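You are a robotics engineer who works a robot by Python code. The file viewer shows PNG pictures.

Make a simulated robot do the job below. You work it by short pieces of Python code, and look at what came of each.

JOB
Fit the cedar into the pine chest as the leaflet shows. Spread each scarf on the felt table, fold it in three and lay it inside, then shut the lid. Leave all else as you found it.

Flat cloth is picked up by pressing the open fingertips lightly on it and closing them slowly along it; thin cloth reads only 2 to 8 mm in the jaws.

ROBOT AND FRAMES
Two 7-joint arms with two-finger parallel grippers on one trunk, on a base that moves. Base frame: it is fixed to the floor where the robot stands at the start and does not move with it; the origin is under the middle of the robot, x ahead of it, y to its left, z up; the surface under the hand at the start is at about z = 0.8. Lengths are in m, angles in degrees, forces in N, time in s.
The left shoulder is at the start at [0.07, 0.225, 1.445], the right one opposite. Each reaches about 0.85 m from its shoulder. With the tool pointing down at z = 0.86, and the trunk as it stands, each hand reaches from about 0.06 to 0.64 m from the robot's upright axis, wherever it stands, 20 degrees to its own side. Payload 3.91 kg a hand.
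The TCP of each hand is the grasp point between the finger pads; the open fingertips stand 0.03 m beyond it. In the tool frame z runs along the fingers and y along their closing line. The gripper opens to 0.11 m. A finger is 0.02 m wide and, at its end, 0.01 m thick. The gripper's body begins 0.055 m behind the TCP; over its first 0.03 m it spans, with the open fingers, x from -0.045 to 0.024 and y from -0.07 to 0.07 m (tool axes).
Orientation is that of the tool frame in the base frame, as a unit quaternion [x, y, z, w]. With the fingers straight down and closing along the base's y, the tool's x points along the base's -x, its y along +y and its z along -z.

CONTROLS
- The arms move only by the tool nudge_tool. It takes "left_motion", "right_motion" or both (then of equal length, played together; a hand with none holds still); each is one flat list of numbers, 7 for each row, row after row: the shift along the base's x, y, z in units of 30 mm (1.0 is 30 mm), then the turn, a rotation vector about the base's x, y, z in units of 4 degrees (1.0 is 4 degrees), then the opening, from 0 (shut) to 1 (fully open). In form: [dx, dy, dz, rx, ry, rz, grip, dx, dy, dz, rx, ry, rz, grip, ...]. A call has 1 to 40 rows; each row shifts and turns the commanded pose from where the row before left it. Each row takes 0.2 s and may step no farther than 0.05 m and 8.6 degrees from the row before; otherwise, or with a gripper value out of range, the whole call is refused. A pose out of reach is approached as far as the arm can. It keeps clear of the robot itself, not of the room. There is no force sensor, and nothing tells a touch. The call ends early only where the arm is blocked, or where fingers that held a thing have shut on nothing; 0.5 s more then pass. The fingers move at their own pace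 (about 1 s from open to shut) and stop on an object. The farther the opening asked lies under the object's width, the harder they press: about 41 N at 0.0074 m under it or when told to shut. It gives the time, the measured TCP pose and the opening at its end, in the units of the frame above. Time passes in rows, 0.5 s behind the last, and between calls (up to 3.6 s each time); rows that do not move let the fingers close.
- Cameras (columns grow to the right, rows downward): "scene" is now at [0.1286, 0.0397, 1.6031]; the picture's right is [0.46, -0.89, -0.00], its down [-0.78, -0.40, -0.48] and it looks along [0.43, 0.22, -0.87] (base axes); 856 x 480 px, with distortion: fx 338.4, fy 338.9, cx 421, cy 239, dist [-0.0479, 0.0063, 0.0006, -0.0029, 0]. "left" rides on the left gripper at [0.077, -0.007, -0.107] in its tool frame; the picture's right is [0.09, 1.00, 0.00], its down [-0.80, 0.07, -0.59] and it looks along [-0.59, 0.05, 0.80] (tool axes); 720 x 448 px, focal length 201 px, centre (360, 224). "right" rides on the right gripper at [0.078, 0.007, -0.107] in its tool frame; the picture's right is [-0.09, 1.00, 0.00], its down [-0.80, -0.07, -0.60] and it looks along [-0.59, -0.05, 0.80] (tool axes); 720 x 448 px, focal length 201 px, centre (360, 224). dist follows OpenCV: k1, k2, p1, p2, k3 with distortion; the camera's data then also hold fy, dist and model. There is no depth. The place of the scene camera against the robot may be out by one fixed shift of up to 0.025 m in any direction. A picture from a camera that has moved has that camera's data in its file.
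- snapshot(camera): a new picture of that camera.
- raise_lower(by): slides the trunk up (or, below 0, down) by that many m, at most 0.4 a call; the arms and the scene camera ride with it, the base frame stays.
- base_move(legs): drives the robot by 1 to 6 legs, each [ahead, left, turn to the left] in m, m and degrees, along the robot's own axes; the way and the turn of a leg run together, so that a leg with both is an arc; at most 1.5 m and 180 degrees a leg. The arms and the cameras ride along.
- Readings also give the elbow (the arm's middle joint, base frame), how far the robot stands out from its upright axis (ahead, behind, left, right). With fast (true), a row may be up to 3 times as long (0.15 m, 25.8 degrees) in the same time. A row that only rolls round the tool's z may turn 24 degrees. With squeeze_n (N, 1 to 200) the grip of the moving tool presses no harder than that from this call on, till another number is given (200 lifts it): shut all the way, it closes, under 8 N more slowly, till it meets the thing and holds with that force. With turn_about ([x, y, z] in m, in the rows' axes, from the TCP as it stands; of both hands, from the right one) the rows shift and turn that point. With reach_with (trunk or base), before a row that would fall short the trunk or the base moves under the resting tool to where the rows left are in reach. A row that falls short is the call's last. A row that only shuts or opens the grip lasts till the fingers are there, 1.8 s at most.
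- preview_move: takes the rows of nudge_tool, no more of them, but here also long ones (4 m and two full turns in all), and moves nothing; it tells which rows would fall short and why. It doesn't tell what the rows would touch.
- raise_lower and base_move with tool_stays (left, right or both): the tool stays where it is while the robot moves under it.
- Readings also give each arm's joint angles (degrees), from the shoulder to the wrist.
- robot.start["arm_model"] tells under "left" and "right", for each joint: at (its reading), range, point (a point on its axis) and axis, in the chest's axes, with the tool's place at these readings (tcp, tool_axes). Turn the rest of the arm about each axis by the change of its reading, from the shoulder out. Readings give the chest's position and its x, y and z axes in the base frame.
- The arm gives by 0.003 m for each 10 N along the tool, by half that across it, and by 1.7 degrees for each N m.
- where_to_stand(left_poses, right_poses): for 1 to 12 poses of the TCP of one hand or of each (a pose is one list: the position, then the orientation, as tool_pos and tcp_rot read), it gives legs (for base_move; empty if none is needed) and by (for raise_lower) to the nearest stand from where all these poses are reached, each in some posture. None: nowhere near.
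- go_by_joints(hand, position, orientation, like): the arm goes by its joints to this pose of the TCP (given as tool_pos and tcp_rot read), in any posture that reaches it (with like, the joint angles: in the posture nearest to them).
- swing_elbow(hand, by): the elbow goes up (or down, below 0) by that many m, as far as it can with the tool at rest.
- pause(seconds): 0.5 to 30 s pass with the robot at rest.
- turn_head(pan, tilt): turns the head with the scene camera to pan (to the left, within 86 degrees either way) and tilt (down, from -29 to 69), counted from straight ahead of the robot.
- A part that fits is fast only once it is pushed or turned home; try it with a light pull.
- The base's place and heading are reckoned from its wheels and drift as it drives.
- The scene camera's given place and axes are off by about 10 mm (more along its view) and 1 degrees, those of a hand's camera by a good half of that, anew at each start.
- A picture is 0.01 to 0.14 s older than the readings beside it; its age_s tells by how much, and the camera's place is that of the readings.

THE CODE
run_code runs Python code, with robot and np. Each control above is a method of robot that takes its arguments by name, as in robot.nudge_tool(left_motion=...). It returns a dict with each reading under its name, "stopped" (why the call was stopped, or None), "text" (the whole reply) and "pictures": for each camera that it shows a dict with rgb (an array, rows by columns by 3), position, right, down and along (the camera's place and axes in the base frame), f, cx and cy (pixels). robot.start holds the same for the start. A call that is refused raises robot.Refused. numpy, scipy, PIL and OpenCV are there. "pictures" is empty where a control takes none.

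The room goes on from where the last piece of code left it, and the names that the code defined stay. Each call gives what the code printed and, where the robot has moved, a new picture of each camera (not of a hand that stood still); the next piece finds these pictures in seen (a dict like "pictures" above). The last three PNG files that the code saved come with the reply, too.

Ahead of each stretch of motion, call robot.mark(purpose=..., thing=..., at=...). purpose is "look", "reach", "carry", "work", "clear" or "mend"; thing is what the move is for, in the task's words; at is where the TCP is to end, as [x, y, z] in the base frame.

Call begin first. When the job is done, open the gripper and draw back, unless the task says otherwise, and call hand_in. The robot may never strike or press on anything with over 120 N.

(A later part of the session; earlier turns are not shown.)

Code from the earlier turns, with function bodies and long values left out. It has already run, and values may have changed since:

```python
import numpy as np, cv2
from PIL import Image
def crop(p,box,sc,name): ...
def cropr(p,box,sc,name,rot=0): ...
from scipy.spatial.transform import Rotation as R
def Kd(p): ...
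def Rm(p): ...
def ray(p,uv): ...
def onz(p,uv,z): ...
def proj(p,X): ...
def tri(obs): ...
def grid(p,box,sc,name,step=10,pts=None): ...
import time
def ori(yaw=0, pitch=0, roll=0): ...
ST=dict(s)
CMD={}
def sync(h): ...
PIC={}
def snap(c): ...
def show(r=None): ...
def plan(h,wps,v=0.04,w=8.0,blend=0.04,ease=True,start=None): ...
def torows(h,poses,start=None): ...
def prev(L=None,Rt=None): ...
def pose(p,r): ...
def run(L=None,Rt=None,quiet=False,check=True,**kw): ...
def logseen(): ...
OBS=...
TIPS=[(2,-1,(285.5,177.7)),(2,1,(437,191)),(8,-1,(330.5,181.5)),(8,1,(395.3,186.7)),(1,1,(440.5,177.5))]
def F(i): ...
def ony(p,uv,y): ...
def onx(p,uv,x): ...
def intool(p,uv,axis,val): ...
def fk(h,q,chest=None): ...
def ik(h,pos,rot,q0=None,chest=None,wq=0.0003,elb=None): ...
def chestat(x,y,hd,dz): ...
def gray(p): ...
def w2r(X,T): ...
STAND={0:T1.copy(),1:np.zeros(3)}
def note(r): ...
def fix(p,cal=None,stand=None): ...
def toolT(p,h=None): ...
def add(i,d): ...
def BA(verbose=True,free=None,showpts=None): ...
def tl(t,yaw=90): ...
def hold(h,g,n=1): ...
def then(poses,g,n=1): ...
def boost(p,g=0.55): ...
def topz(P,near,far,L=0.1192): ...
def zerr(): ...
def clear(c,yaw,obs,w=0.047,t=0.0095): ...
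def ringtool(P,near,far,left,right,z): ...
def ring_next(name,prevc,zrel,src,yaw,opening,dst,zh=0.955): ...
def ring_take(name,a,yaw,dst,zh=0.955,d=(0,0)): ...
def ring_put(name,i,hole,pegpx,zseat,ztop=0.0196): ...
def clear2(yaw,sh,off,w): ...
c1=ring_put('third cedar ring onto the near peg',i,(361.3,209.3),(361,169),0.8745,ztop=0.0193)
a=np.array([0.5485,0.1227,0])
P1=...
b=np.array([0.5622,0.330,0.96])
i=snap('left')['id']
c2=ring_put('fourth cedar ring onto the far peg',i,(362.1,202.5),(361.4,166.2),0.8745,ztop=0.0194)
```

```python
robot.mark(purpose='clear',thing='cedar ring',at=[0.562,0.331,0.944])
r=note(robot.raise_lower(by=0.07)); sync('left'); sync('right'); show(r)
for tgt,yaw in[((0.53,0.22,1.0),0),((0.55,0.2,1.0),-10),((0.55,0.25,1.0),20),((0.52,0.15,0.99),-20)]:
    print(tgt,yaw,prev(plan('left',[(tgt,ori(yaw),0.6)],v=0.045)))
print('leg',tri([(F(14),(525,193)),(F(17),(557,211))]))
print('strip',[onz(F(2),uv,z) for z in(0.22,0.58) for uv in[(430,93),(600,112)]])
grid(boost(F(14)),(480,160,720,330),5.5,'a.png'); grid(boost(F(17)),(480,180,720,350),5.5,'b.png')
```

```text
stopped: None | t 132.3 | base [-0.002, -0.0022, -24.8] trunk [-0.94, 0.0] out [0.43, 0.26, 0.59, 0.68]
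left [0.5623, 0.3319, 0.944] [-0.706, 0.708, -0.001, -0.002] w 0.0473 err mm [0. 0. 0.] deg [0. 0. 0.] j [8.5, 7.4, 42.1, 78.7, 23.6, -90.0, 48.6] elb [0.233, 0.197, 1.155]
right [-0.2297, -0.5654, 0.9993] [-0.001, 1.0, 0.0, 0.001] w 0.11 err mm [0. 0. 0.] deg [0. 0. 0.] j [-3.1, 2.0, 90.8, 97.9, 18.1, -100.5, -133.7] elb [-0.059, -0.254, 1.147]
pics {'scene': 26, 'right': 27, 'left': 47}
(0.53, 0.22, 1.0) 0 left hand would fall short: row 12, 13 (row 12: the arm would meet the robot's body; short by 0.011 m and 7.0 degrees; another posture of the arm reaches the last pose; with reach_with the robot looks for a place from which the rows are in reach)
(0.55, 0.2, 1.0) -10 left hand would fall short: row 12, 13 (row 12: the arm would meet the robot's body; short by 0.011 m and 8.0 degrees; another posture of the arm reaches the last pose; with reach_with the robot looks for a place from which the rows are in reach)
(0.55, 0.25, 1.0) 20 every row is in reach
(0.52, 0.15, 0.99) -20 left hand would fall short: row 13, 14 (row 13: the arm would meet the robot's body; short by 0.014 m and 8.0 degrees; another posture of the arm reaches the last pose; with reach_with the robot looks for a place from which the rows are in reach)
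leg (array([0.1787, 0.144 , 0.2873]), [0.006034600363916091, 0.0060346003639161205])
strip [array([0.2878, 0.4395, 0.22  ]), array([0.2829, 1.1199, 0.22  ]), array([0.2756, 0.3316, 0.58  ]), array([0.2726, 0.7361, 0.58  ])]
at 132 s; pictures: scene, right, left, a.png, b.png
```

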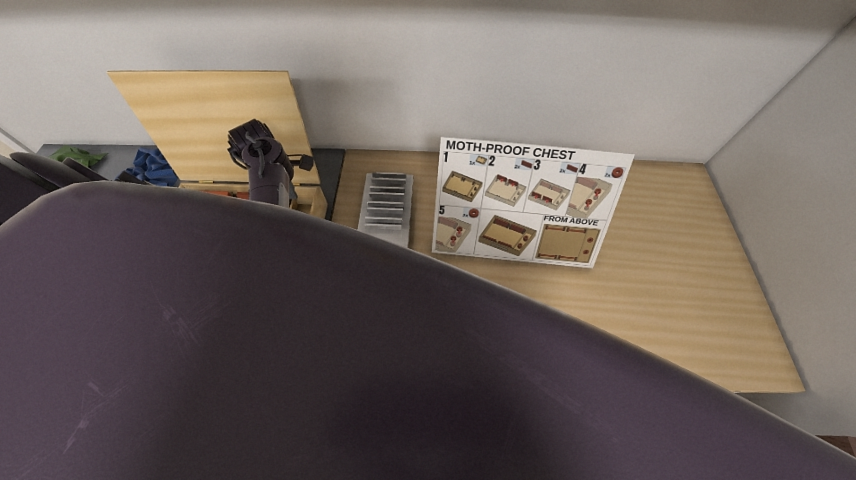

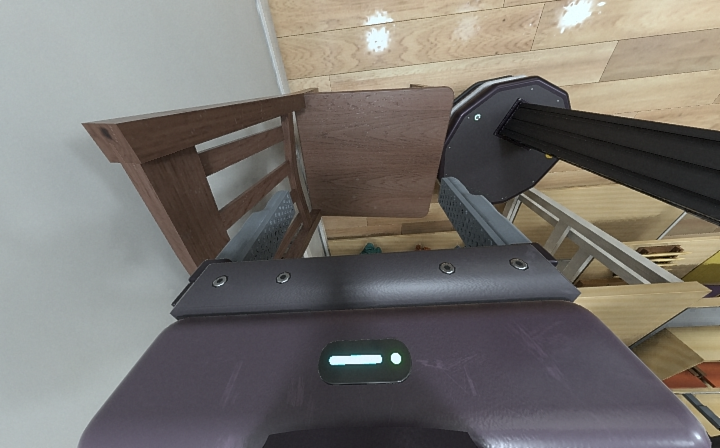

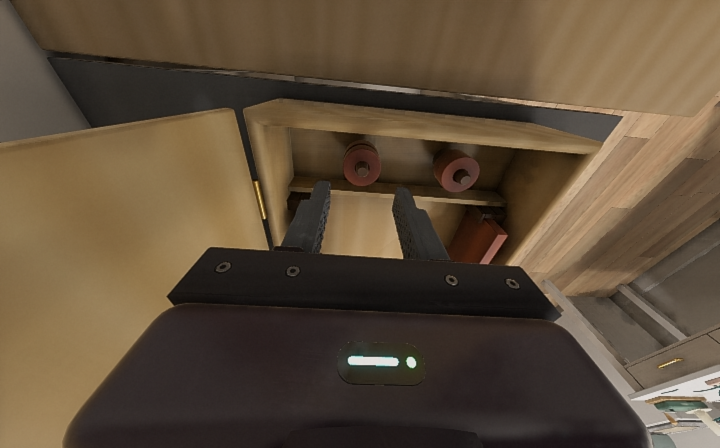

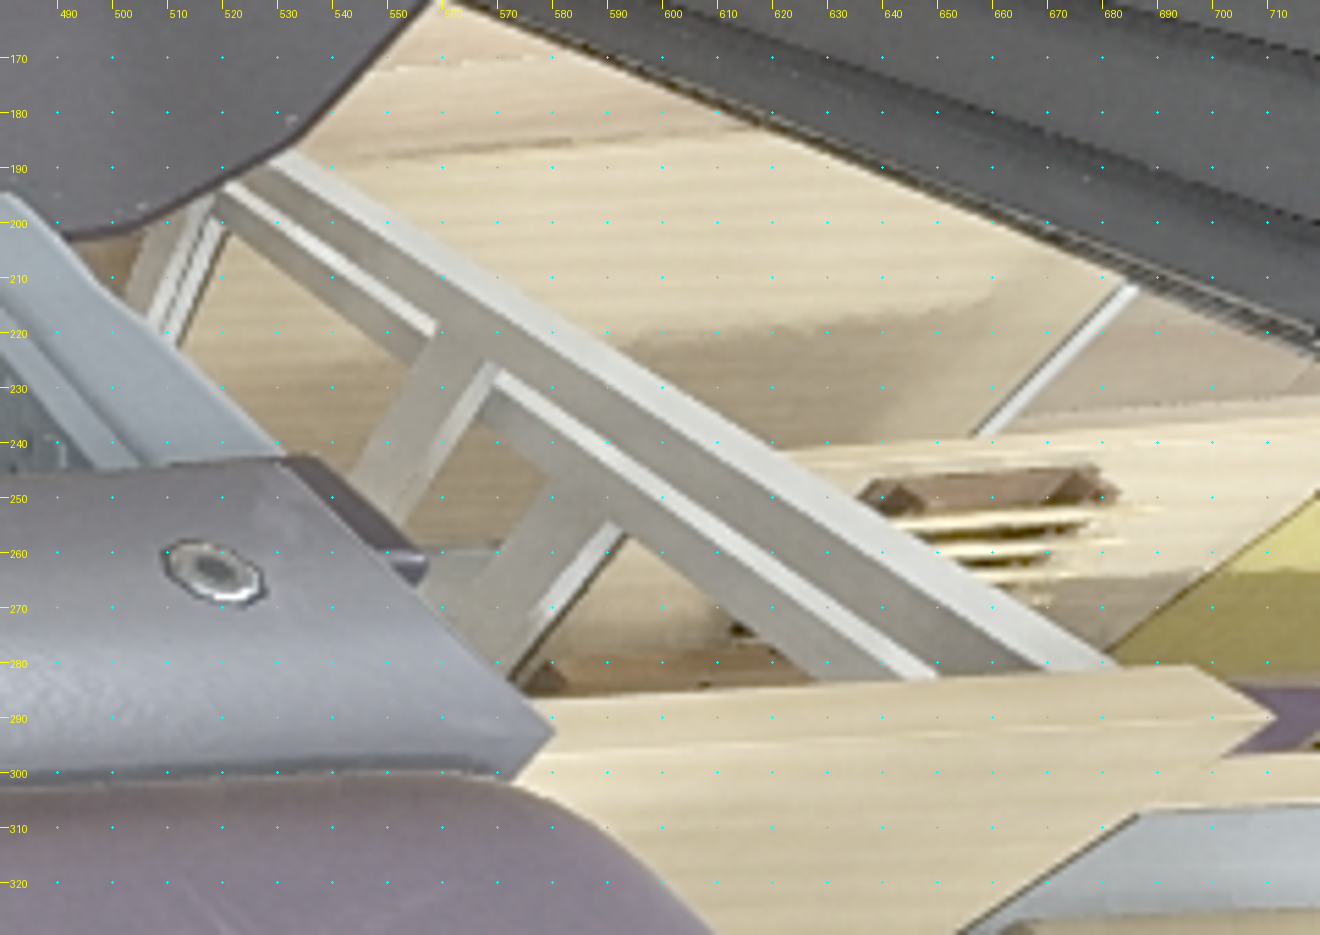

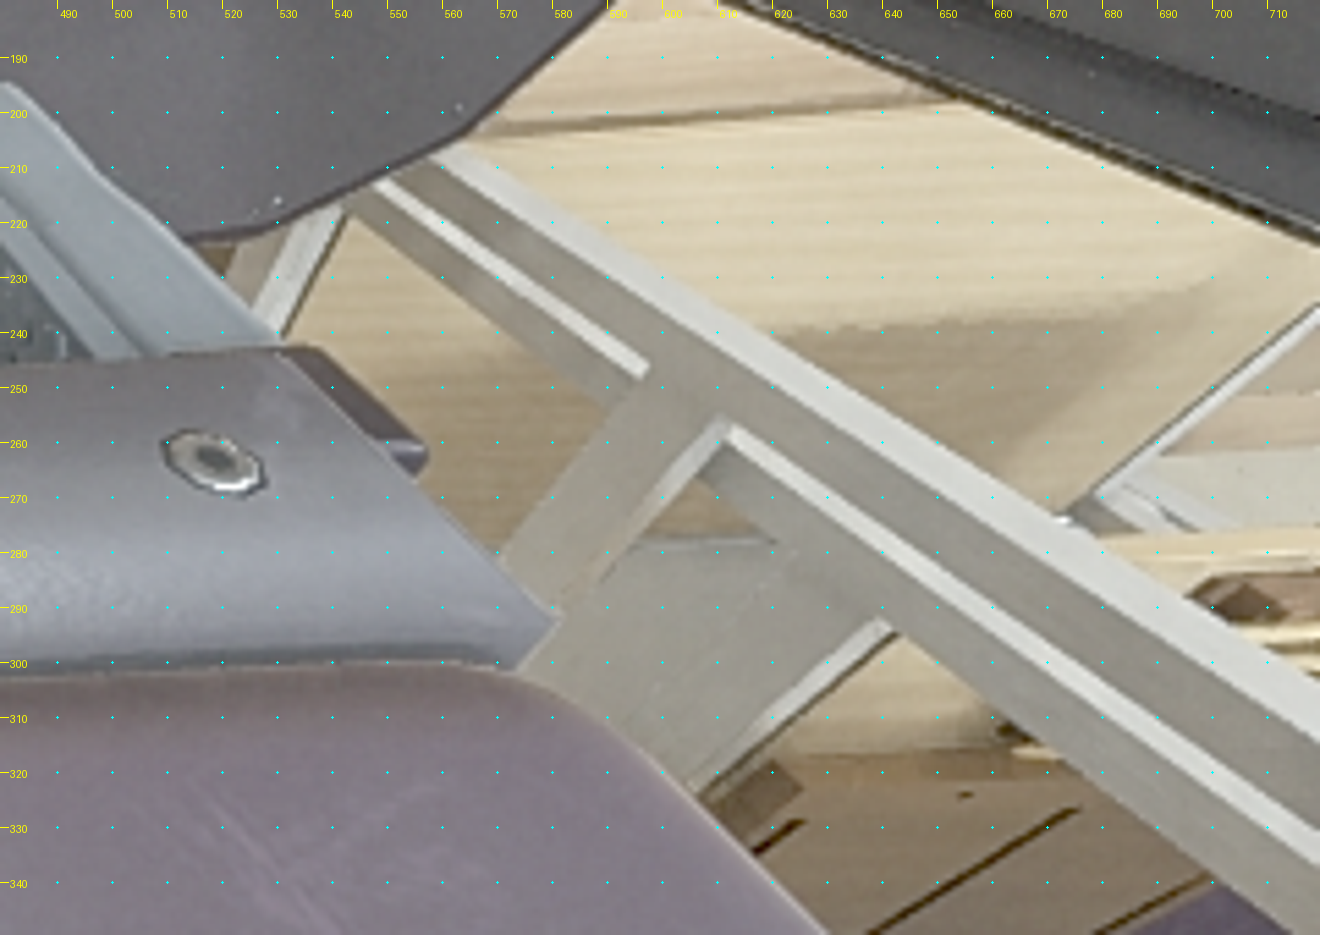

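```python
def azline(p,uvs):
    o=np.array(p['position'])[:2]; ds=[ray(p,uv)[1][:2] for uv in uvs]; d=np.mean([x/np.linalg.norm(x) for x in ds],0); return o,d
def cross(l1,l2):
    t=np.linalg.solve(np.array([l1[1],-l2[1]]).T,l2[0]-l1[0]); return l1[0]+l1[1]*t[0]
print('leg front-left corner',cross(azline(F(14),[(532,187),(683,280)]),azline(F(10),[(610,279),(500,204)])),azline(F(14),[(532,187),(683,280)]))
print('wall',[onz(F(5),uv,0) for uv in[(633,255),(719,213)]],'bin',[onz(F(5),(706,200),z) for z in(0,0.3)],'felt left front',onz(F(5),(700,315),0.8))
S=F(0); print('felt corners',onz(S,(232,58),0.8),onz(F(6),(104,158),0.8),onz(S,(472,147),0.8))
def topview(p,box,name,z=0.805,res=0.001,step=0.05,pts=None,ret=False):
    x0,x1,y0,y1=box; xs=np.arange(x1,x0,-res); ys=np.arange(y1,y0,-res)
    X,Y=np.meshgrid(xs,ys,indexing='ij'); W=np.c_[X.ravel(),Y.ravel(),np.full(X.size,z)]
    Xc=(W-np.array(p['position']))@Rm(p); K,d=Kd(p); a=Xc[:,0]/Xc[:,2]; b=Xc[:,1]/Xc[:,2]; r2=a*a+b*b; k=1+d[0]*r2+d[1]*r2*r2
    u=K[0,0]*(a*k+2*d[2]*a*b+d[3]*(r2+2*a*a))+K[0,2]; v=K[1,1]*(b*k+d[2]*(r2+2*b*b)+2*d[3]*a*b)+K[1,2]; u[Xc[:,2]<0.02]=-99
    im=cv2.remap(np.ascontiguousarray(p['rgb']),u.reshape(X.shape).astype(np.float32),v.reshape(X.shape).astype(np.float32),cv2.INTER_CUBIC)
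    if ret: return im
    from PIL import ImageDraw
    I=Image.fromarray(im); D=ImageDraw.Draw(I)
    for x in np.arange(np.ceil(x0/step)*step,x1,step):
        D.text((2,(x1-x)/res-5),'%.2f'%x,fill=(255,255,0))
        for y in np.arange(np.ceil(y0/step)*step,y1,step):
            cu,cv_=(y1-y)/res,(x1-x)/res; D.ellipse([cu-1,cv_-1,cu+1,cv_+1],fill=(0,255,255))
    for y in np.arange(np.ceil(y0/step)*step,y1,step): D.text(((y1-y)/res-10,2),'%.2f'%y,fill=(255,255,0))
    for q in (pts or []):
        cu,cv_=(y1-q[1])/res,(x1-q[0])/res; D.line([(cu-6,cv_),(cu+6,cv_)],fill=(0,255,0)); D.line([(cu,cv_-6),(cu,cv_+6)],fill=(0,255,0))
    if name: I.save(name)
    return I
topview(F(6),(0.22,0.95,0.6,1.4),'a.png',res=0.0008)
```

```text
leg front-left corner [0.1866 0.213 ] (array([-0.3017, -0.5626]), array([0.5329, 0.8462]))
wall [array([0.1554, 2.5769, 0.    ]), array([-0.3178,  2.5854,  0.    ])] bin [array([-0.3021,  2.3678,  0.    ]), array([-0.1349,  1.764 ,  0.3   ])] felt left front [0.2734 1.3021 0.8   ]
felt corners [0.8671 1.3117 0.8   ] [0.2738 1.3098 0.8   ] [0.863  0.2673 0.8   ]
at 132 s; pictures: a.png
```

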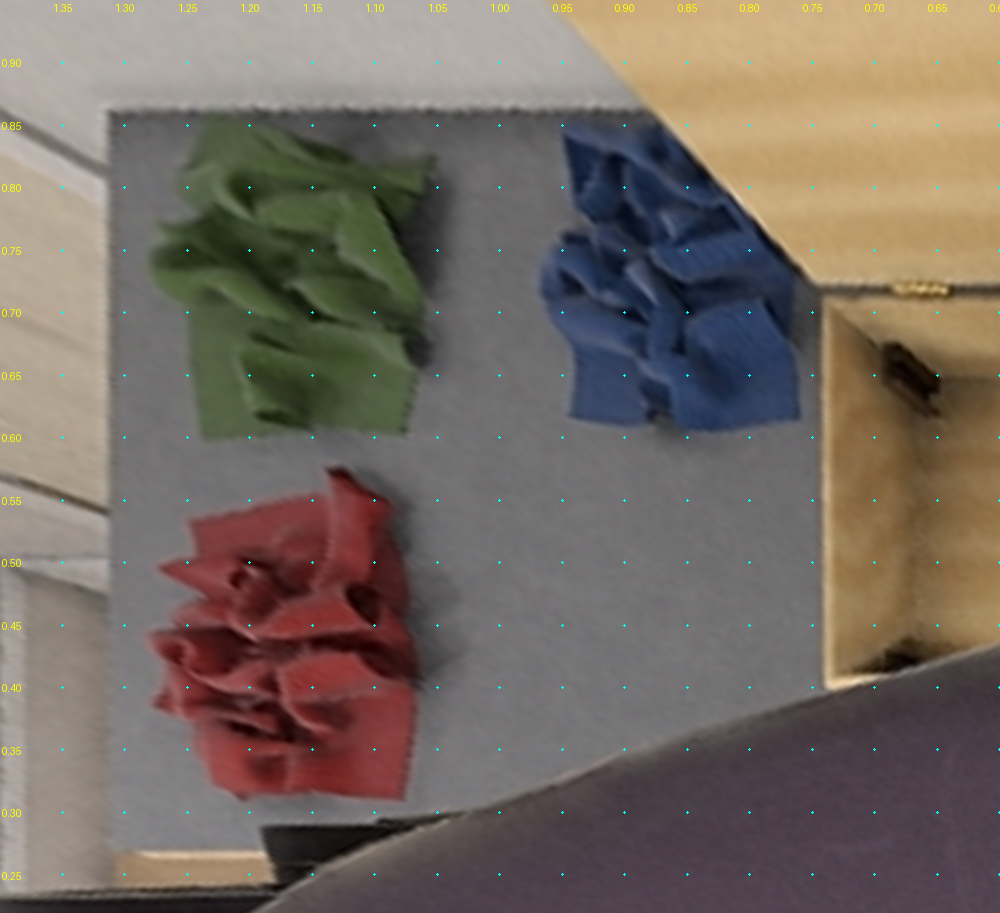

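```python
def legto(frm,to):
    th=np.radians(to[2]-frm[2]); d=R.from_euler('z',-frm[2],degrees=True).apply([to[0]-frm[0],to[1]-frm[1],0])[:2]
    V=np.eye(2) if abs(th)<1e-4 else np.array([[np.sin(th),-(1-np.cos(th))],[1-np.cos(th),np.sin(th)]])/th
    a=np.linalg.solve(V,d); return [float(a[0]),float(a[1]),float(to[2]-frm[2])]
b0=ST['robot x, y, heading']; W=[b0,(-0.115,0.12,0.3),(-0.115,0.42,0.3),(-0.05,0.86,0.3)]
legs=[legto(W[k],W[k+1]) for k in range(3)]; print(legs)
robot.mark(purpose='reach',thing='blue scarf',at=[0.63,0.93,0.83])
r=note(robot.base_move(legs=legs)); STAND[2]=np.zeros(3); CUR=2; sync('left'); sync('right'); show(r)
r=note(robot.turn_head(pan=0,tilt=42)); print(ST['head pan, tilt'])
```

```text
[[-0.13745170267308593, 0.09620904048188644, 25.1], [0.0015707891494258738, 0.299995887674228, 0.0], [0.06730293308190737, 0.4396536309398255, 0.0]]
stopped: None | t 138.7 | base [-0.0417, 0.8634, 0.3] trunk [-0.94, 0.0] out [0.43, 0.26, 0.59, 0.68]
left [0.3223, 1.4046, 0.9441] [0.844, -0.536, 0.001, 0.002] w 0.0473 err mm [0. 0. 0.] deg [0. 0. 0.] j [8.4, 7.5, 42.1, 78.8, 23.7, -90.1, 48.6] elb [0.082, 1.141, 1.155]
right [-0.0098, 0.2547, 1.0007] [-0.22, 0.976, 0.0, 0.001] w 0.11 err mm [0. 0. 0.] deg [0. 0. 0.] j [-3.1, 2.0, 90.8, 98.0, 18.2, -100.6, -133.6] elb [0.011, 0.608, 1.147]
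pics {'scene': 26, 'right': 27, 'left': 47}
[0.0, 42.1]
at 140 s; pictures: scene, right, left
```

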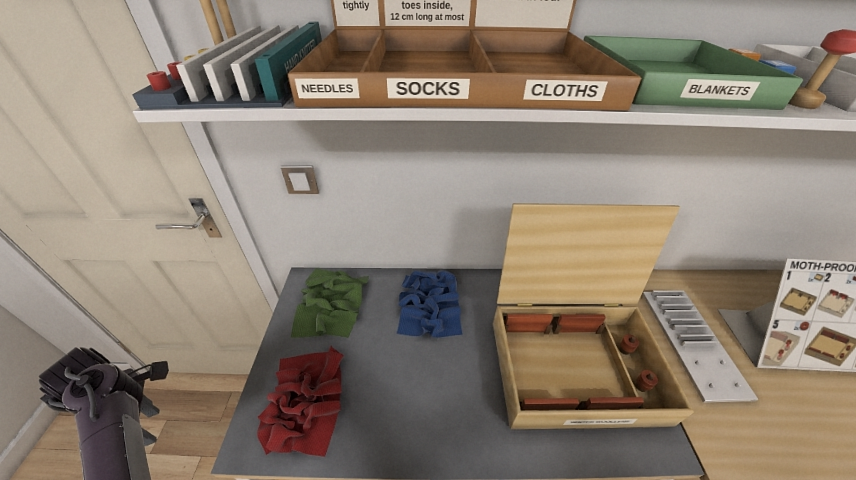

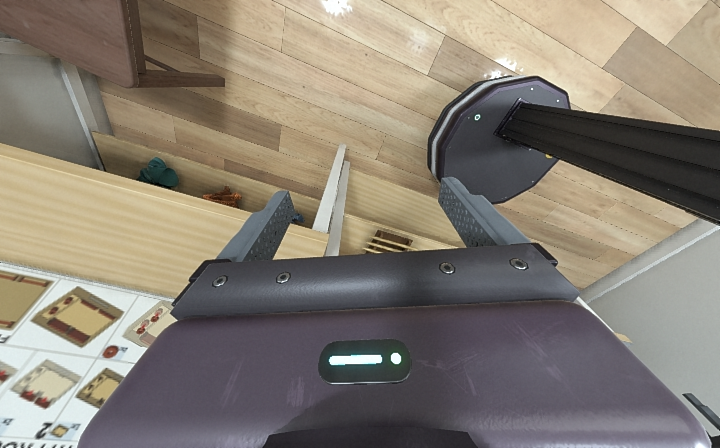

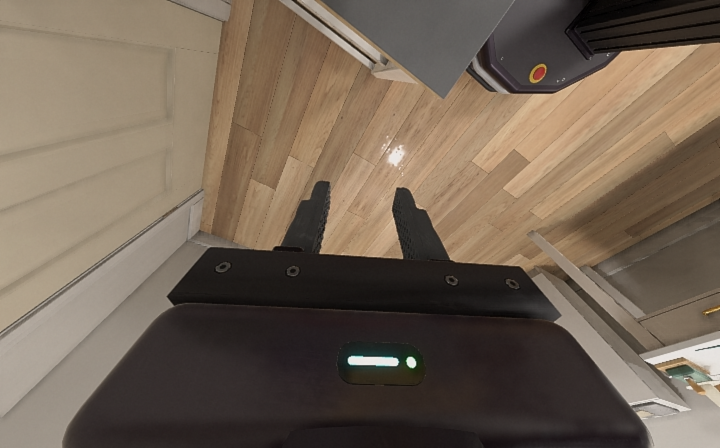

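```python
logseen(); iS=PIC['scene']['id']; print(PIC['scene']['position'],PIC['scene']['along'])
grid(F(iS),(480,190,770,440),4.6,'a.png')
grid(F(iS),(200,255,480,480),4.8,'b.png')
grid(F('left'),(400,50,520,130),8,'c.png')
```

```text
{'scene': 48, 'right': 49, 'left': 50}
[0.1221 0.8642 1.6365] [ 0.7414  0.0045 -0.671 ]
at 140 s; pictures: a.png, b.png, c.png
```

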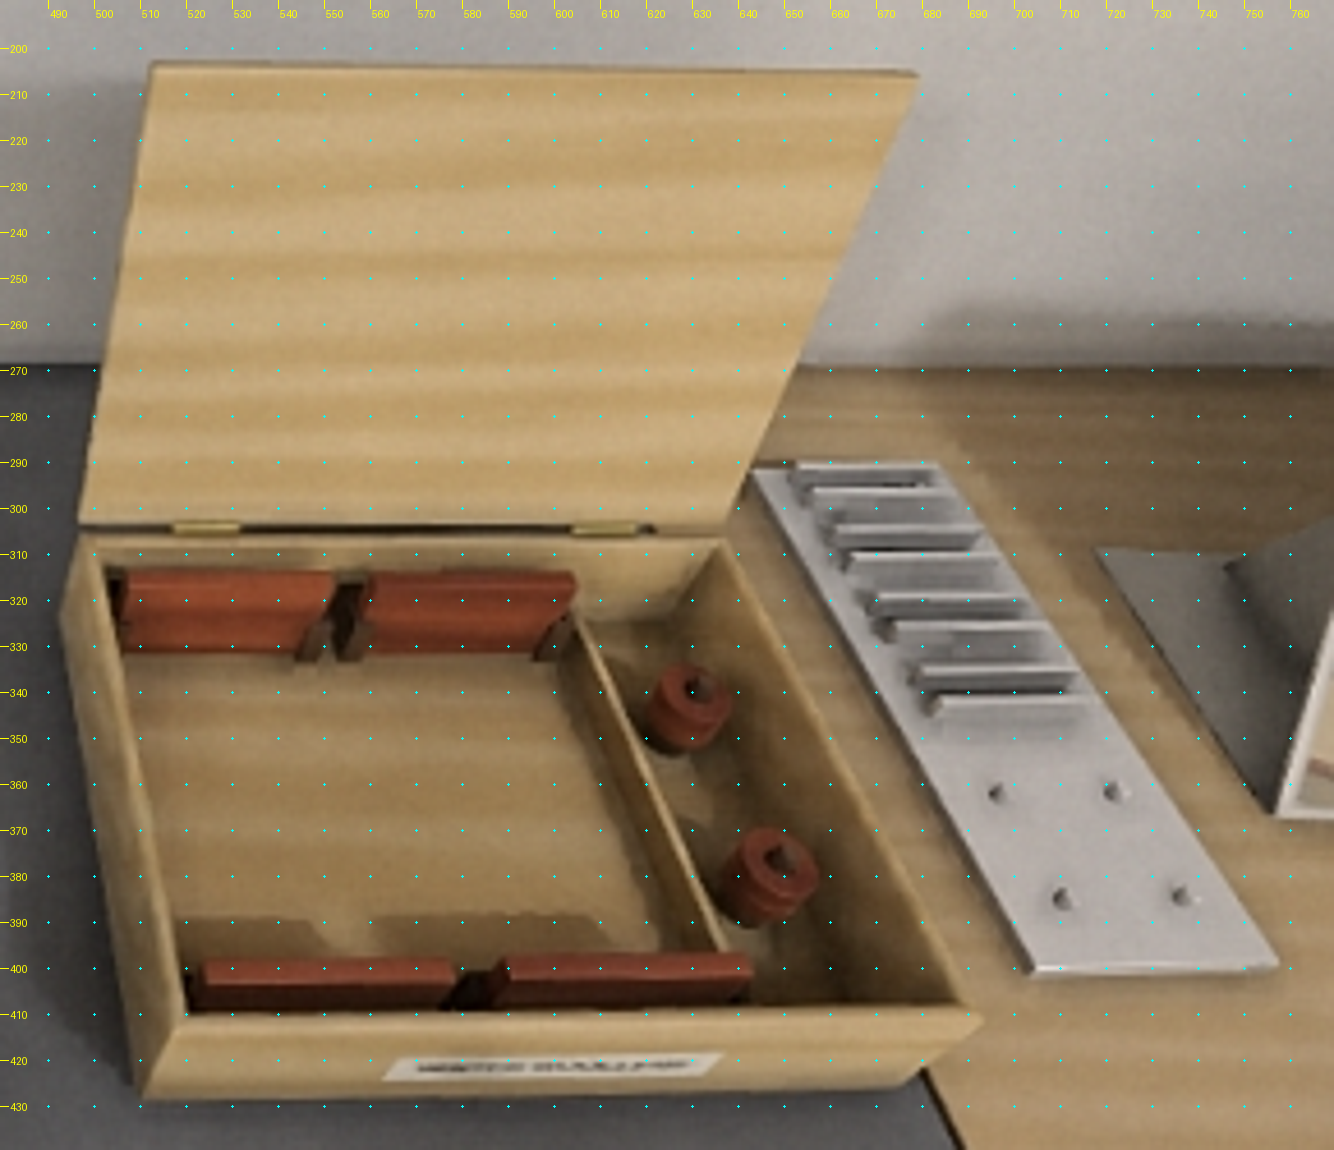

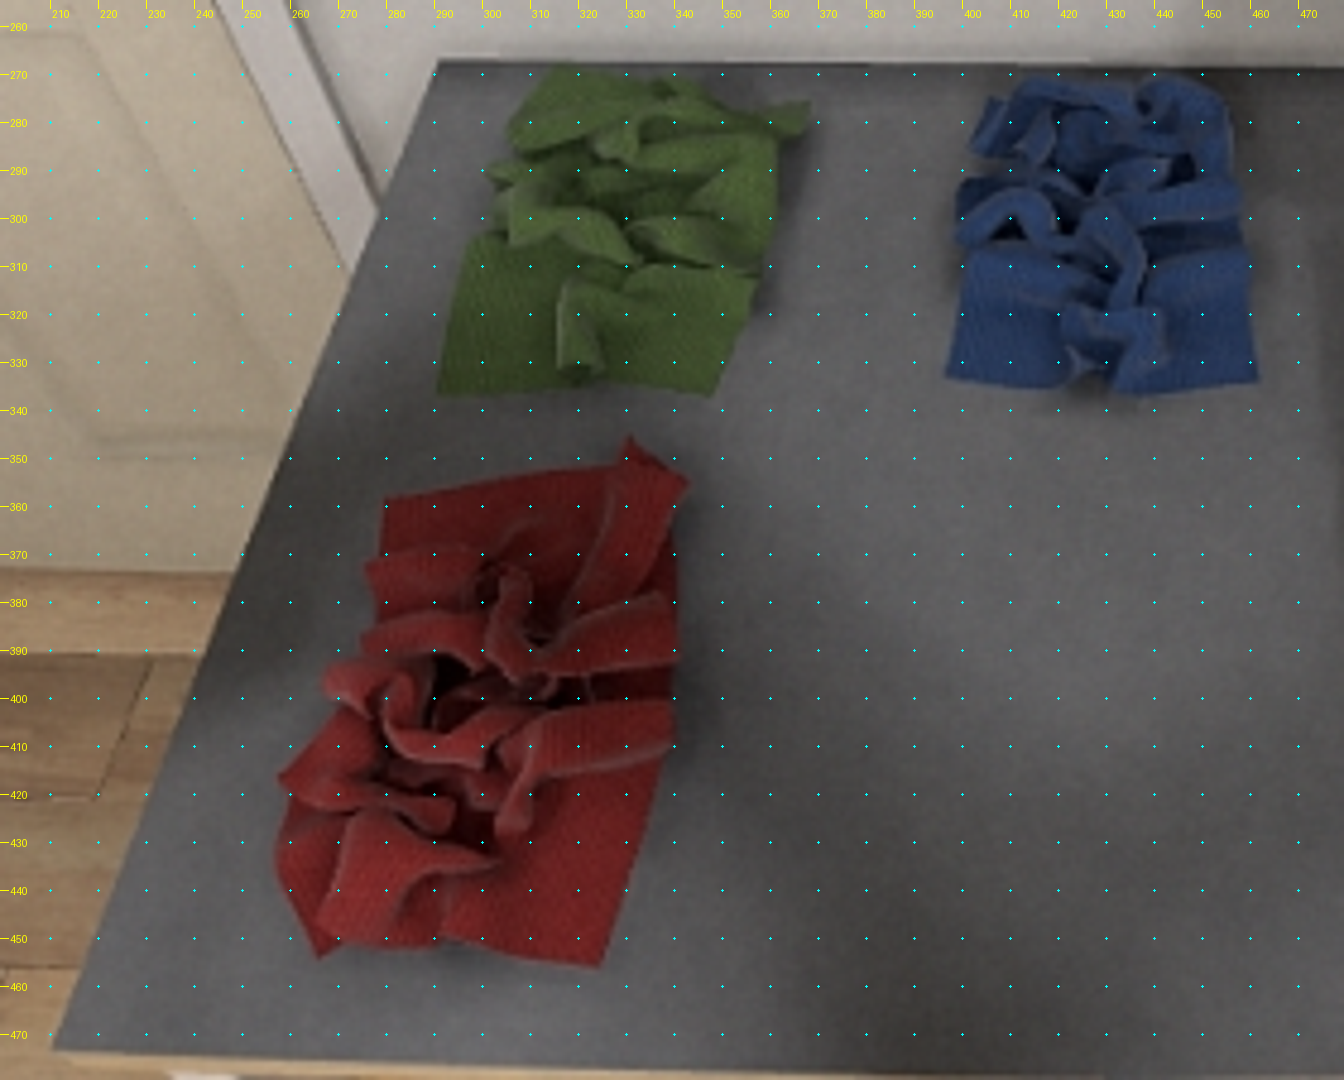

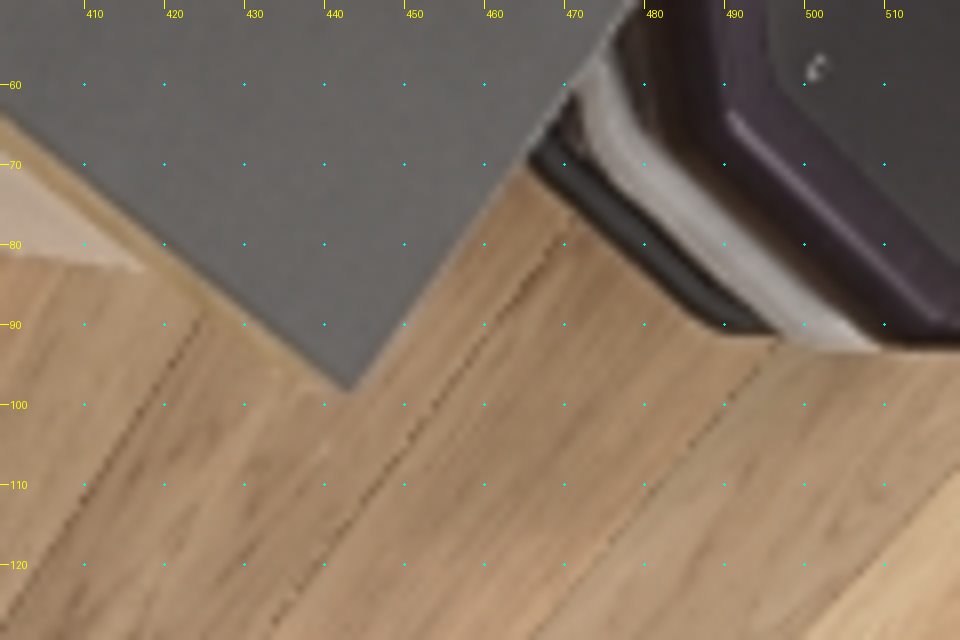

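```python
add(48,dict(pinD=(696.6,361.7),pinC=(721.8,361.5),pinB=(711,384.8),trayL=(703.5,400),trayR=(757.5,399),trayFR=(683.5,290.5),hingeR=(610.7,304.5),hingeL=(524.5,304.3),lidBL=(496.7,303),lidTL=(512.5,203.5),lidTR=(679,205.5),chFLt=(518.3,412),chFRb=(674.5,425.7),peg2=(632,338.5),peg1=(650.5,375.7),feltFL=(210.3,473),feltBL=(291,267),bluNL=(396.5,333),bluNR=(462,334),redNR=(324.6,456),grnNL=(290.3,336.5)))
add(50,dict(feltFL=(443.3,98.3))); add(5,dict(feltFL=(700,315))); add(6,dict(feltFL=(104,158),feltBL=(232,58),bluNL=(257.2,124.7),bluNR=(299.5,143.2),lidTL=(307,14),lidTR=(457.5,58)))
add(13,dict(lidTL=(107,71),lidTR=(288.5,71)))
add(42,dict(peg1=(361.2,163.8),peg2=(261.3,154.7))); add(35,dict(peg1=(638.3,23))); add(44,dict(peg2=(362,167))); add(25,dict(hingeL=(327.25,182)))
del OBS['hingeL'][25]
t0=time.time(); BA(showpts=['felt','lid','ch','blu','peg','hinge','tab']); print(time.time()-t0)
S=F(48)
print('shelf left end front top',[onx(S,(134,111),x) for x in(0.60,0.64,0.68)])
print('shelf front lower edge',[onx(S,(430,123.5),x) for x in(0.60,0.64,0.68)])
l1=[ray(F(0),uv) for uv in[(716,0),(856,37)]]
for o,v in l1: print('pic0 lower edge',[o+v*(x-o[0])/v[0] for x in(0.60,0.64,0.68)])
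```

```text
0 scene {'b1R': (-1.1, 0.2)} rms 0.39 dp [ 0.1  0.3 -0.4]
1 right {'chFRb': (0.9, 0.3)} rms 0.37 dp [ 0.  -0.1  0.2]
2 left {} rms 0.28 dp [0.2 0.1 0.4]
4 right {} rms 0.24 dp [ 0.1  0.1 -0.1]
5 left {'tabC': (-1.1, -0.2), 'feltC': (0.9, 0.3)} rms 0.38 dp [-0.1 -0.  -0.3]
6 scene {} rms 0.25 dp [-0.3  0.   0. ]
8 left {} rms 0.24 dp [ 0.1 -0.5  0.2]
12 left {'tabC': (-0.4, 1.0)} rms 0.31 dp [ 0.1  0.7 -0.1]
13 scene {} rms 0.3 dp [ 0.1  0.  -0.1]
16 scene {} rms 0.22 dp [-0.1 -0.6  0.2]
18 left {} rms 0.19 dp [ 0.2  0.1 -0.1]
35 left {} rms 0.06 dp [ 0.1 -0.1 -0.1]
42 left {} rms 0.11 dp [-0.4  0.1  0. ]
44 left {} rms 0.06 dp [-0.1 -0.1 -0. ]
48 scene {'chFLt': (-0.3, 1.5)} rms 0.37 dp [-0.1  0.2  0.2]
50 left {} rms 0.08 dp [ 0.1 -0.2 -0. ]
left [-0.33  0.22  0.03] [-1.3  1.4  4.4] sd [0.19 0.15 0.15] [0.6 1.3 1.5]
right [ 1.02 -0.27  0.18] [-3.4  5.1  4.1] sd [0.3  0.28 0.21] [1.  1.7 2.6]
scene [ 0.25 -0.3  -0.1 ] [  1.7  10.2  -5.2 -16.2   4.5 -12. ] sd [0.2  0.16 0.17] [6.4 7.4 6.8]
tip [0.0091 0.0299] {0: array([-0.001 ,  0.003 ,  0.0067]), 1: array([-0.0016,  0.0008, -0.0015]), 2: array([0., 0., 0.])}
tabC [0.1949 0.2643 0.7982] [4.2 4.9 2.4]
feltC [0.275  0.2707 0.794 ] [4.2 4.8 2.5]
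chFLt [0.3721 0.6678 0.8844] [3.  3.8 2.3]
chFRb [0.3704 0.2865 0.8028] [4.1 4.8 2.1]
hingeR [0.6531 0.3586 0.887 ] [4.1 4.4 2.2]
hingeL [0.6529 0.5964 0.8871] [3.5 3.9 2.6]
lidBL [0.6564 0.6712 0.8872] [3.4 3.8 2.7]
lidTL [0.7098 0.6703 1.1773] [3.9 4.  2.5]
lidTR [0.7103 0.284  1.1775] [4.9 4.9 2.3]
peg2 [0.5614 0.3316 0.8662] [4.3 4.7 2.2]
peg1 [0.4607 0.3315 0.8673] [4.2 4.8 2. ]
feltFL [0.2742 1.3129 0.796 ] [1.5 1.1 3.8]
feltBL [0.8694 1.3139 0.7959] [4.5 4.1 5. ]
bluNL [0.6148 0.9419 0.8065] [3.  3.2 4. ]
bluNR [0.6135 0.7611 0.8054] [3.3 3.6 3.7]
8.165109157562256
shelf left end front top [array([0.6   , 1.3165, 1.4308]), array([0.64  , 1.3521, 1.4158]), array([0.68  , 1.3877, 1.4007])]
shelf front lower edge [array([0.6   , 0.8588, 1.4066]), array([0.64  , 0.8582, 1.3896]), array([0.68  , 0.8575, 1.3727])]
pic0 lower edge [array([ 0.6   , -0.0561,  1.4158]), array([ 0.64  , -0.0639,  1.4018]), array([ 0.68  , -0.0717,  1.3877])]
pic0 lower edge [array([ 0.6  , -0.192,  1.417]), array([ 0.64  , -0.2107,  1.4031]), array([ 0.68  , -0.2295,  1.3891])]
at 140 s; pictures: none, as the robot has not moved
```

```python
def tt(t,yaw=0): return ori(yaw,t)
LP=plan('left',[((0.47,1.22,1.03),tt(12,65),0.41),((0.585,0.93,1.10),tt(30,0),0.41)],v=0.045,blend=0.1)
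RP=plan('right',[((0.25,0.30,1.03),tt(5,0),0.41),((0.48,0.52,1.08),tt(18,0),None),((0.585,0.775,1.10),tt(30,0),0.41)],v=0.045,blend=0.1)
print(len(LP),len(RP),prev(LP,RP))
for h,p in(('left',(0.585,0.93,1.10)),('right',(0.585,0.775,1.10))):
    q,e,a,pts=ik(h,np.array(p),tt(30),q0=[20,15,-25,80,10 if h=='left' else -10,-70,10]); print(h,q.round(0),e,pts[3])
    q0=np.array(ST[h+'_joint angles']); print([fk(h,q0+(q-q0)*t)[0].round(2).tolist() for t in np.linspace(0,1,6)])
```

```text
16 21 every row is in reach
left [ 26.  -1. -27.  82.  12. -79.  15.] 2.219597731385583e-08 [0.1718 1.0757 1.184 ]
[[0.32, 1.4, 0.95], [0.41, 1.33, 0.97], [0.49, 1.25, 0.99], [0.55, 1.15, 1.03], [0.58, 1.04, 1.07], [0.58, 0.93, 1.1]]
right [ 25.   2. -23.  85.   1. -79.  23.] 2.5677196629228002e-08 [0.1688 0.6347 1.1802]
[[-0.01, 0.25, 1.0], [0.18, 0.27, 0.99], [0.35, 0.34, 1.0], [0.49, 0.46, 1.04], [0.57, 0.62, 1.08], [0.59, 0.77, 1.1]]
at 140 s; pictures: scene
```

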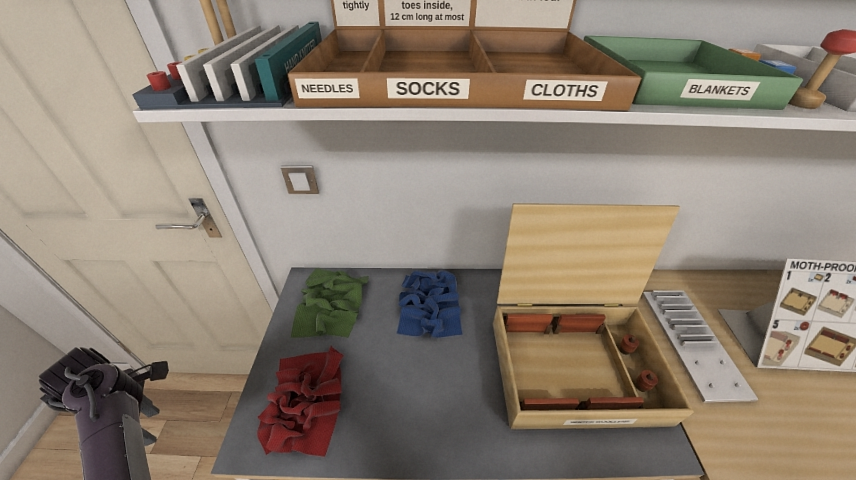

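```python
robot.mark(purpose='reach',thing='blue scarf, near corners',at=[0.625,0.915,0.83])
run(LP,RP)
r=note(robot.base_move(legs=[[0.031,0,0]])); sync('left'); sync('right'); show(r)
r=note(robot.raise_lower(by=-0.2)); sync('left'); sync('right'); show(r)
```

```text
stopped: None | t 145.3 | base [-0.0417, 0.8635, 0.3] trunk [-0.94, 0.0] out [0.65, 0.26, 0.29, 0.29]
left [0.5851, 0.9291, 1.1004] [-0.002, 0.966, -0.003, 0.258] w 0.0442 err mm [ 0.1 -0.9  0.4] deg [-0.4  0.1  0.1] j [26.4, 2.1, -27.1, 84.1, -3.2, -79.6, 30.3] elb [0.174, 1.091, 1.184]
right [0.5846, 0.7731, 1.0984] [-0.002, 0.966, 0.0, 0.259] w 0.045 err mm [-0.4 -1.9 -1.6] deg [-0.1 -0.   0.2] j [23.6, -8.6, -21.2, 82.6, 45.6, -75.2, -24.1] elb [0.162, 0.692, 1.181]
pics {'scene': 48, 'right': 49, 'left': 50}
stopped: None | t 147.6 | base [-0.0149, 0.8637, 0.1] trunk [-0.941, -0.001] out [0.66, 0.26, 0.29, 0.28]
left [0.6188, 0.9295, 1.0992] [-0.002, 0.967, -0.003, 0.256] w 0.0442 err mm [0. 0. 0.] deg [0. 0. 0.] j [26.5, 2.1, -27.1, 83.9, -3.2, -79.5, 30.3] elb [0.205, 1.092, 1.185]
right [0.6183, 0.7737, 1.0976] [-0.002, 0.966, 0.0, 0.258] w 0.045 err mm [0. 0. 0.] deg [0. 0. 0.] j [23.1, -4.9, -22.9, 84.2, 35.5, -77.2, -12.3] elb [0.1929, 0.673, 1.178]
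pics {'scene': 48, 'right': 49, 'left': 50}
stopped: None | t 150.6 | base [-0.015, 0.8636, 0.1] trunk [-0.741, 0.199] out [0.65, 0.26, 0.29, 0.28]
left [0.6161, 0.9296, 0.9012] [-0.002, 0.966, -0.003, 0.258] w 0.0442 err mm [0. 0. 0.] deg [0. 0. 0.] j [26.5, 1.9, -27.0, 83.9, -2.8, -79.6, 29.9] elb [0.205, 1.091, 0.985]
right [0.6156, 0.7739, 0.9003] [-0.002, 0.966, 0.0, 0.26] w 0.045 err mm [0. 0. 0.] deg [0. 0. 0.] j [23.4, -4.9, -23.0, 84.1, 35.8, -77.4, -12.4] elb [0.194, 0.673, 0.979]
pics {'scene': 48, 'right': 49, 'left': 50}
at 151 s; pictures: scene, right, left
```

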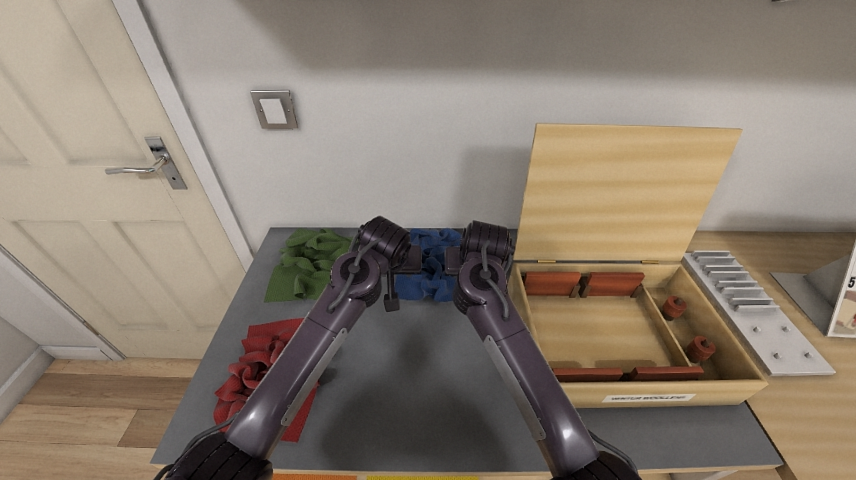

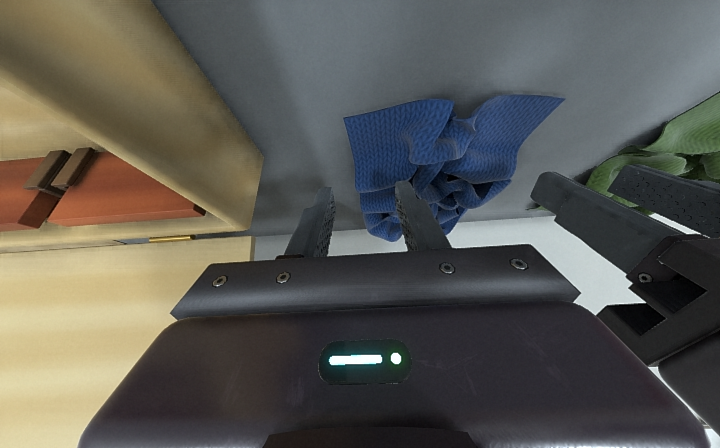

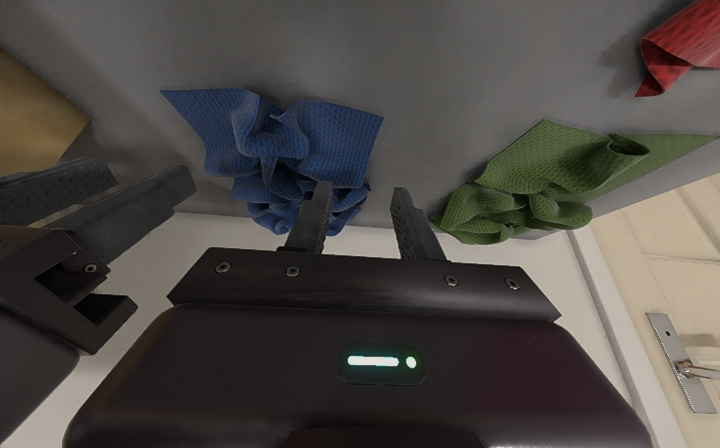

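```python
STAND[3]=np.zeros(3); CUR=3
logseen()
grid(boost(F('right'),0.7),(310,80,580,250),5,'a.png'); grid(boost(F('left'),0.7),(150,75,420,245),5,'b.png')
```

```text
{'scene': 51, 'right': 52, 'left': 53}
at 151 s; pictures: a.png, b.png
```

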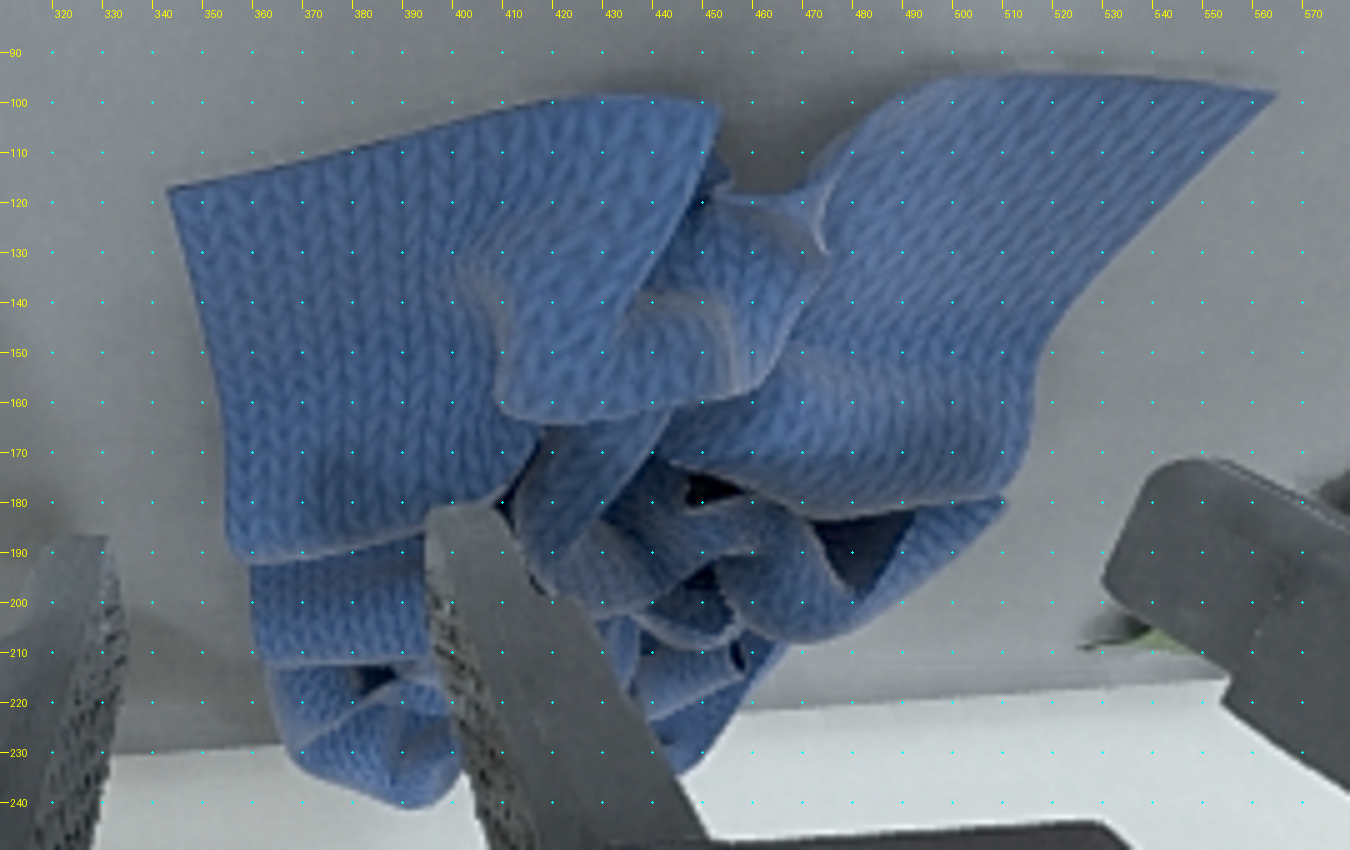

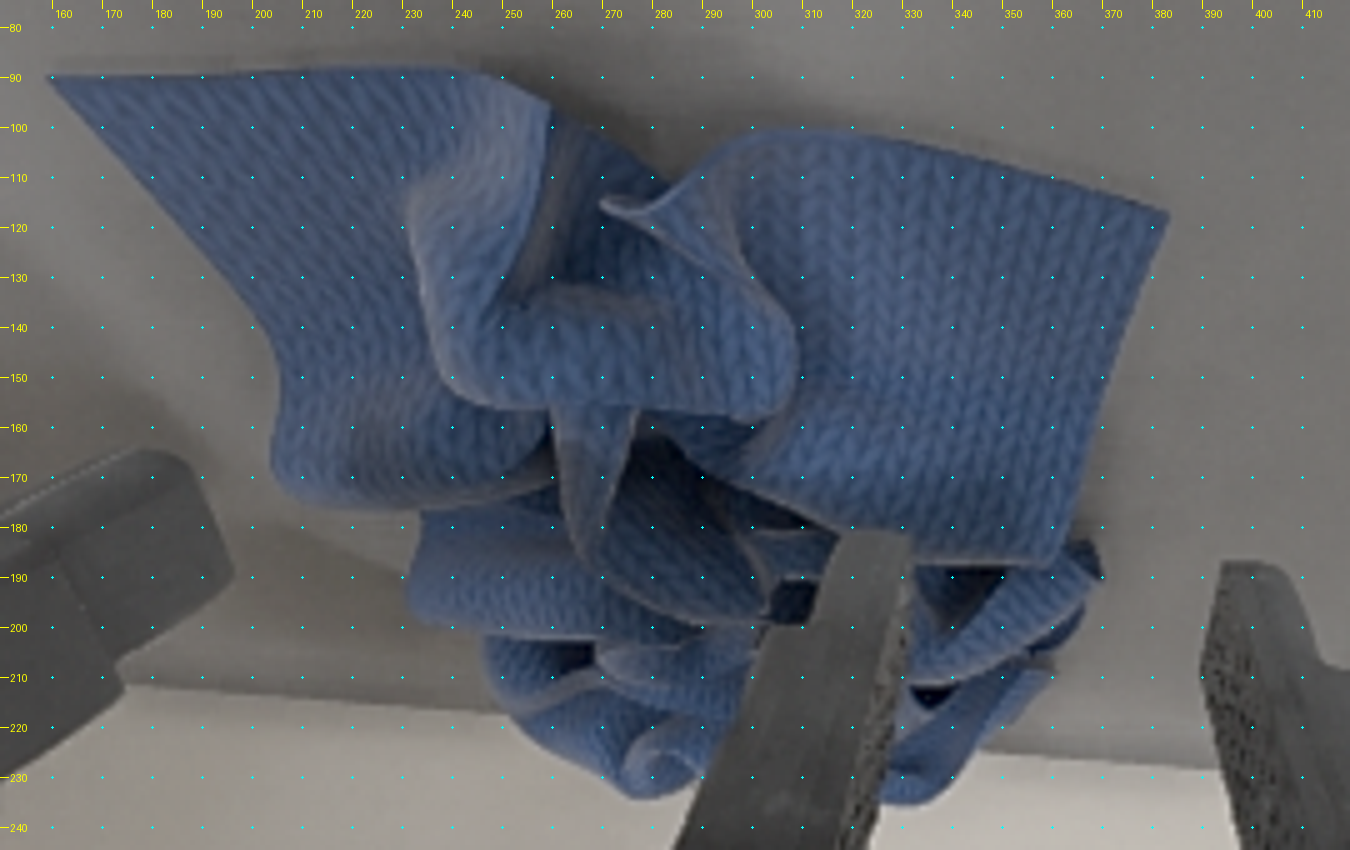

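```python
add(52,dict(bluNR=(342.7,116.8),bluNL=(565.5,98),chBLb=(264,153))); add(53,dict(bluNR=(158.5,89.8),bluNL=(383.8,117.5),grnNR=(544,119.5),chBLb=(91,119)))
add(48,dict(grnNR=(348,337),chBLb=(492.5,324))); add(51,dict(feltFL=(150.5,463),feltBL=(270.5,227.5),lidTL=(536,123.5),lidTR=(742,128),trayR=(836,372),trayL=(771,375)))
TIPS+=[(52,-1,(331.3,187)),(52,1,(394.7,181.5)),(53,-1,(331.7,181.3)),(53,1,(393.8,187))]
BA(showpts=['felt','blu','grn','chBL'])
print(tri([(F(52),(342.7,116.8)),(F(53),(158.5,89.8))]),tri([(F(52),(565.5,98)),(F(53),(383.8,117.5))]))
topview(boost(F(53),0.7),(0.57,0.75,0.72,1.0),'a.png',z=0.803,res=0.0003,step=0.02)
topview(boost(F(52),0.7),(0.57,0.75,0.72,1.0),'b.png',z=0.803,res=0.0003,step=0.02)
```

```text
0 scene {'b1R': (-1.1, 0.3), 'chFLt': (1.0, 0.2)} rms 0.41 dp [ 0.   0.4 -0.3]
1 right {'chFRb': (1.0, 0.4)} rms 0.39 dp [ 0.  -0.3  0.2]
2 left {} rms 0.33 dp [0.2 0.2 0.4]
4 right {} rms 0.27 dp [ 0.1  0.1 -0.1]
5 left {'tabC': (-1.3, -0.2)} rms 0.39 dp [-0.1  0.1 -0.2]
6 scene {} rms 0.36 dp [-0.3 -0.1  0. ]
8 left {} rms 0.24 dp [ 0.1 -0.4  0.2]
12 left {'tabC': (-0.4, 1.0)} rms 0.31 dp [ 0.1  0.6 -0.1]
13 scene {} rms 0.39 dp [ 0.2 -0.1 -0.1]
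16 scene {} rms 0.22 dp [-0.1 -0.6  0.1]
18 left {} rms 0.2 dp [ 0.2  0.1 -0.1]
35 left {} rms 0.04 dp [ 0.1 -0.  -0.1]
42 left {} rms 0.13 dp [-0.5  0.1 -0. ]
44 left {} rms 0.04 dp [-0.  -0.1 -0. ]
48 scene {'chFLt': (-0.3, 1.6)} rms 0.39 dp [-0.3  0.1  0. ]
50 left {} rms 0.15 dp [ 0.3 -0.1 -0.1]
51 scene {'trayL': (0.3, -1.2)} rms 0.44 dp [0.2 0.1 0.2]
52 right {'chBLb': (-0.0, 1.5)} rms 0.67 dp [-0.1  0.4  0.2]
53 left {'chBLb': (0.1, -1.7)} rms 0.65 dp [-0.1 -0.5 -0.1]
left [-0.17  0.32 -0.04] [-2.   2.   4.9] sd [0.17 0.13 0.13] [0.5 1.2 1.2]
right [ 0.74 -0.19 -0.12] [-2.4  4.5  5.5] sd [0.29 0.22 0.17] [0.7 1.4 1.6]
scene [ 0.03 -0.44 -0.26] [ -3.   11.6  -2.5 -11.1  -0.9  -5.9] sd [0.18 0.14 0.14] [5.6 6.  6.1]
tip [0.0089 0.0296] {0: array([0.0053, 0.0006, 0.0064]), 1: array([ 0.0049, -0.0011, -0.0018]), 2: array([-0.0002,  0.001 , -0.0024]), 3: array([0., 0., 0.])}
feltC [0.2812 0.2681 0.7932] [2.8 2.7 2.2]
feltFL [0.2775 1.3133 0.7944] [1.7 1.8 2.6]
feltBL [0.8761 1.3168 0.7915] [4.  3.2 3.8]
bluNL [0.6221 0.9439 0.8016] [1.5 0.9 2. ]
bluNR [0.621  0.7605 0.7997] [1.4 1.  1.8]
chBLb [0.6569 0.6714 0.799 ] [1.9 1.9 2.4]
grnNR [0.6079 1.0755 0.8014] [2.  2.4 3. ]
(array([0.6226, 0.7596, 0.7979]), [3.732485374842487e-05, 3.7324853748293257e-05]) (array([0.6234, 0.9448, 0.8002]), [0.00010904384819588894, 0.00010904384819589166])
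at 151 s; pictures: a.png, b.png
```

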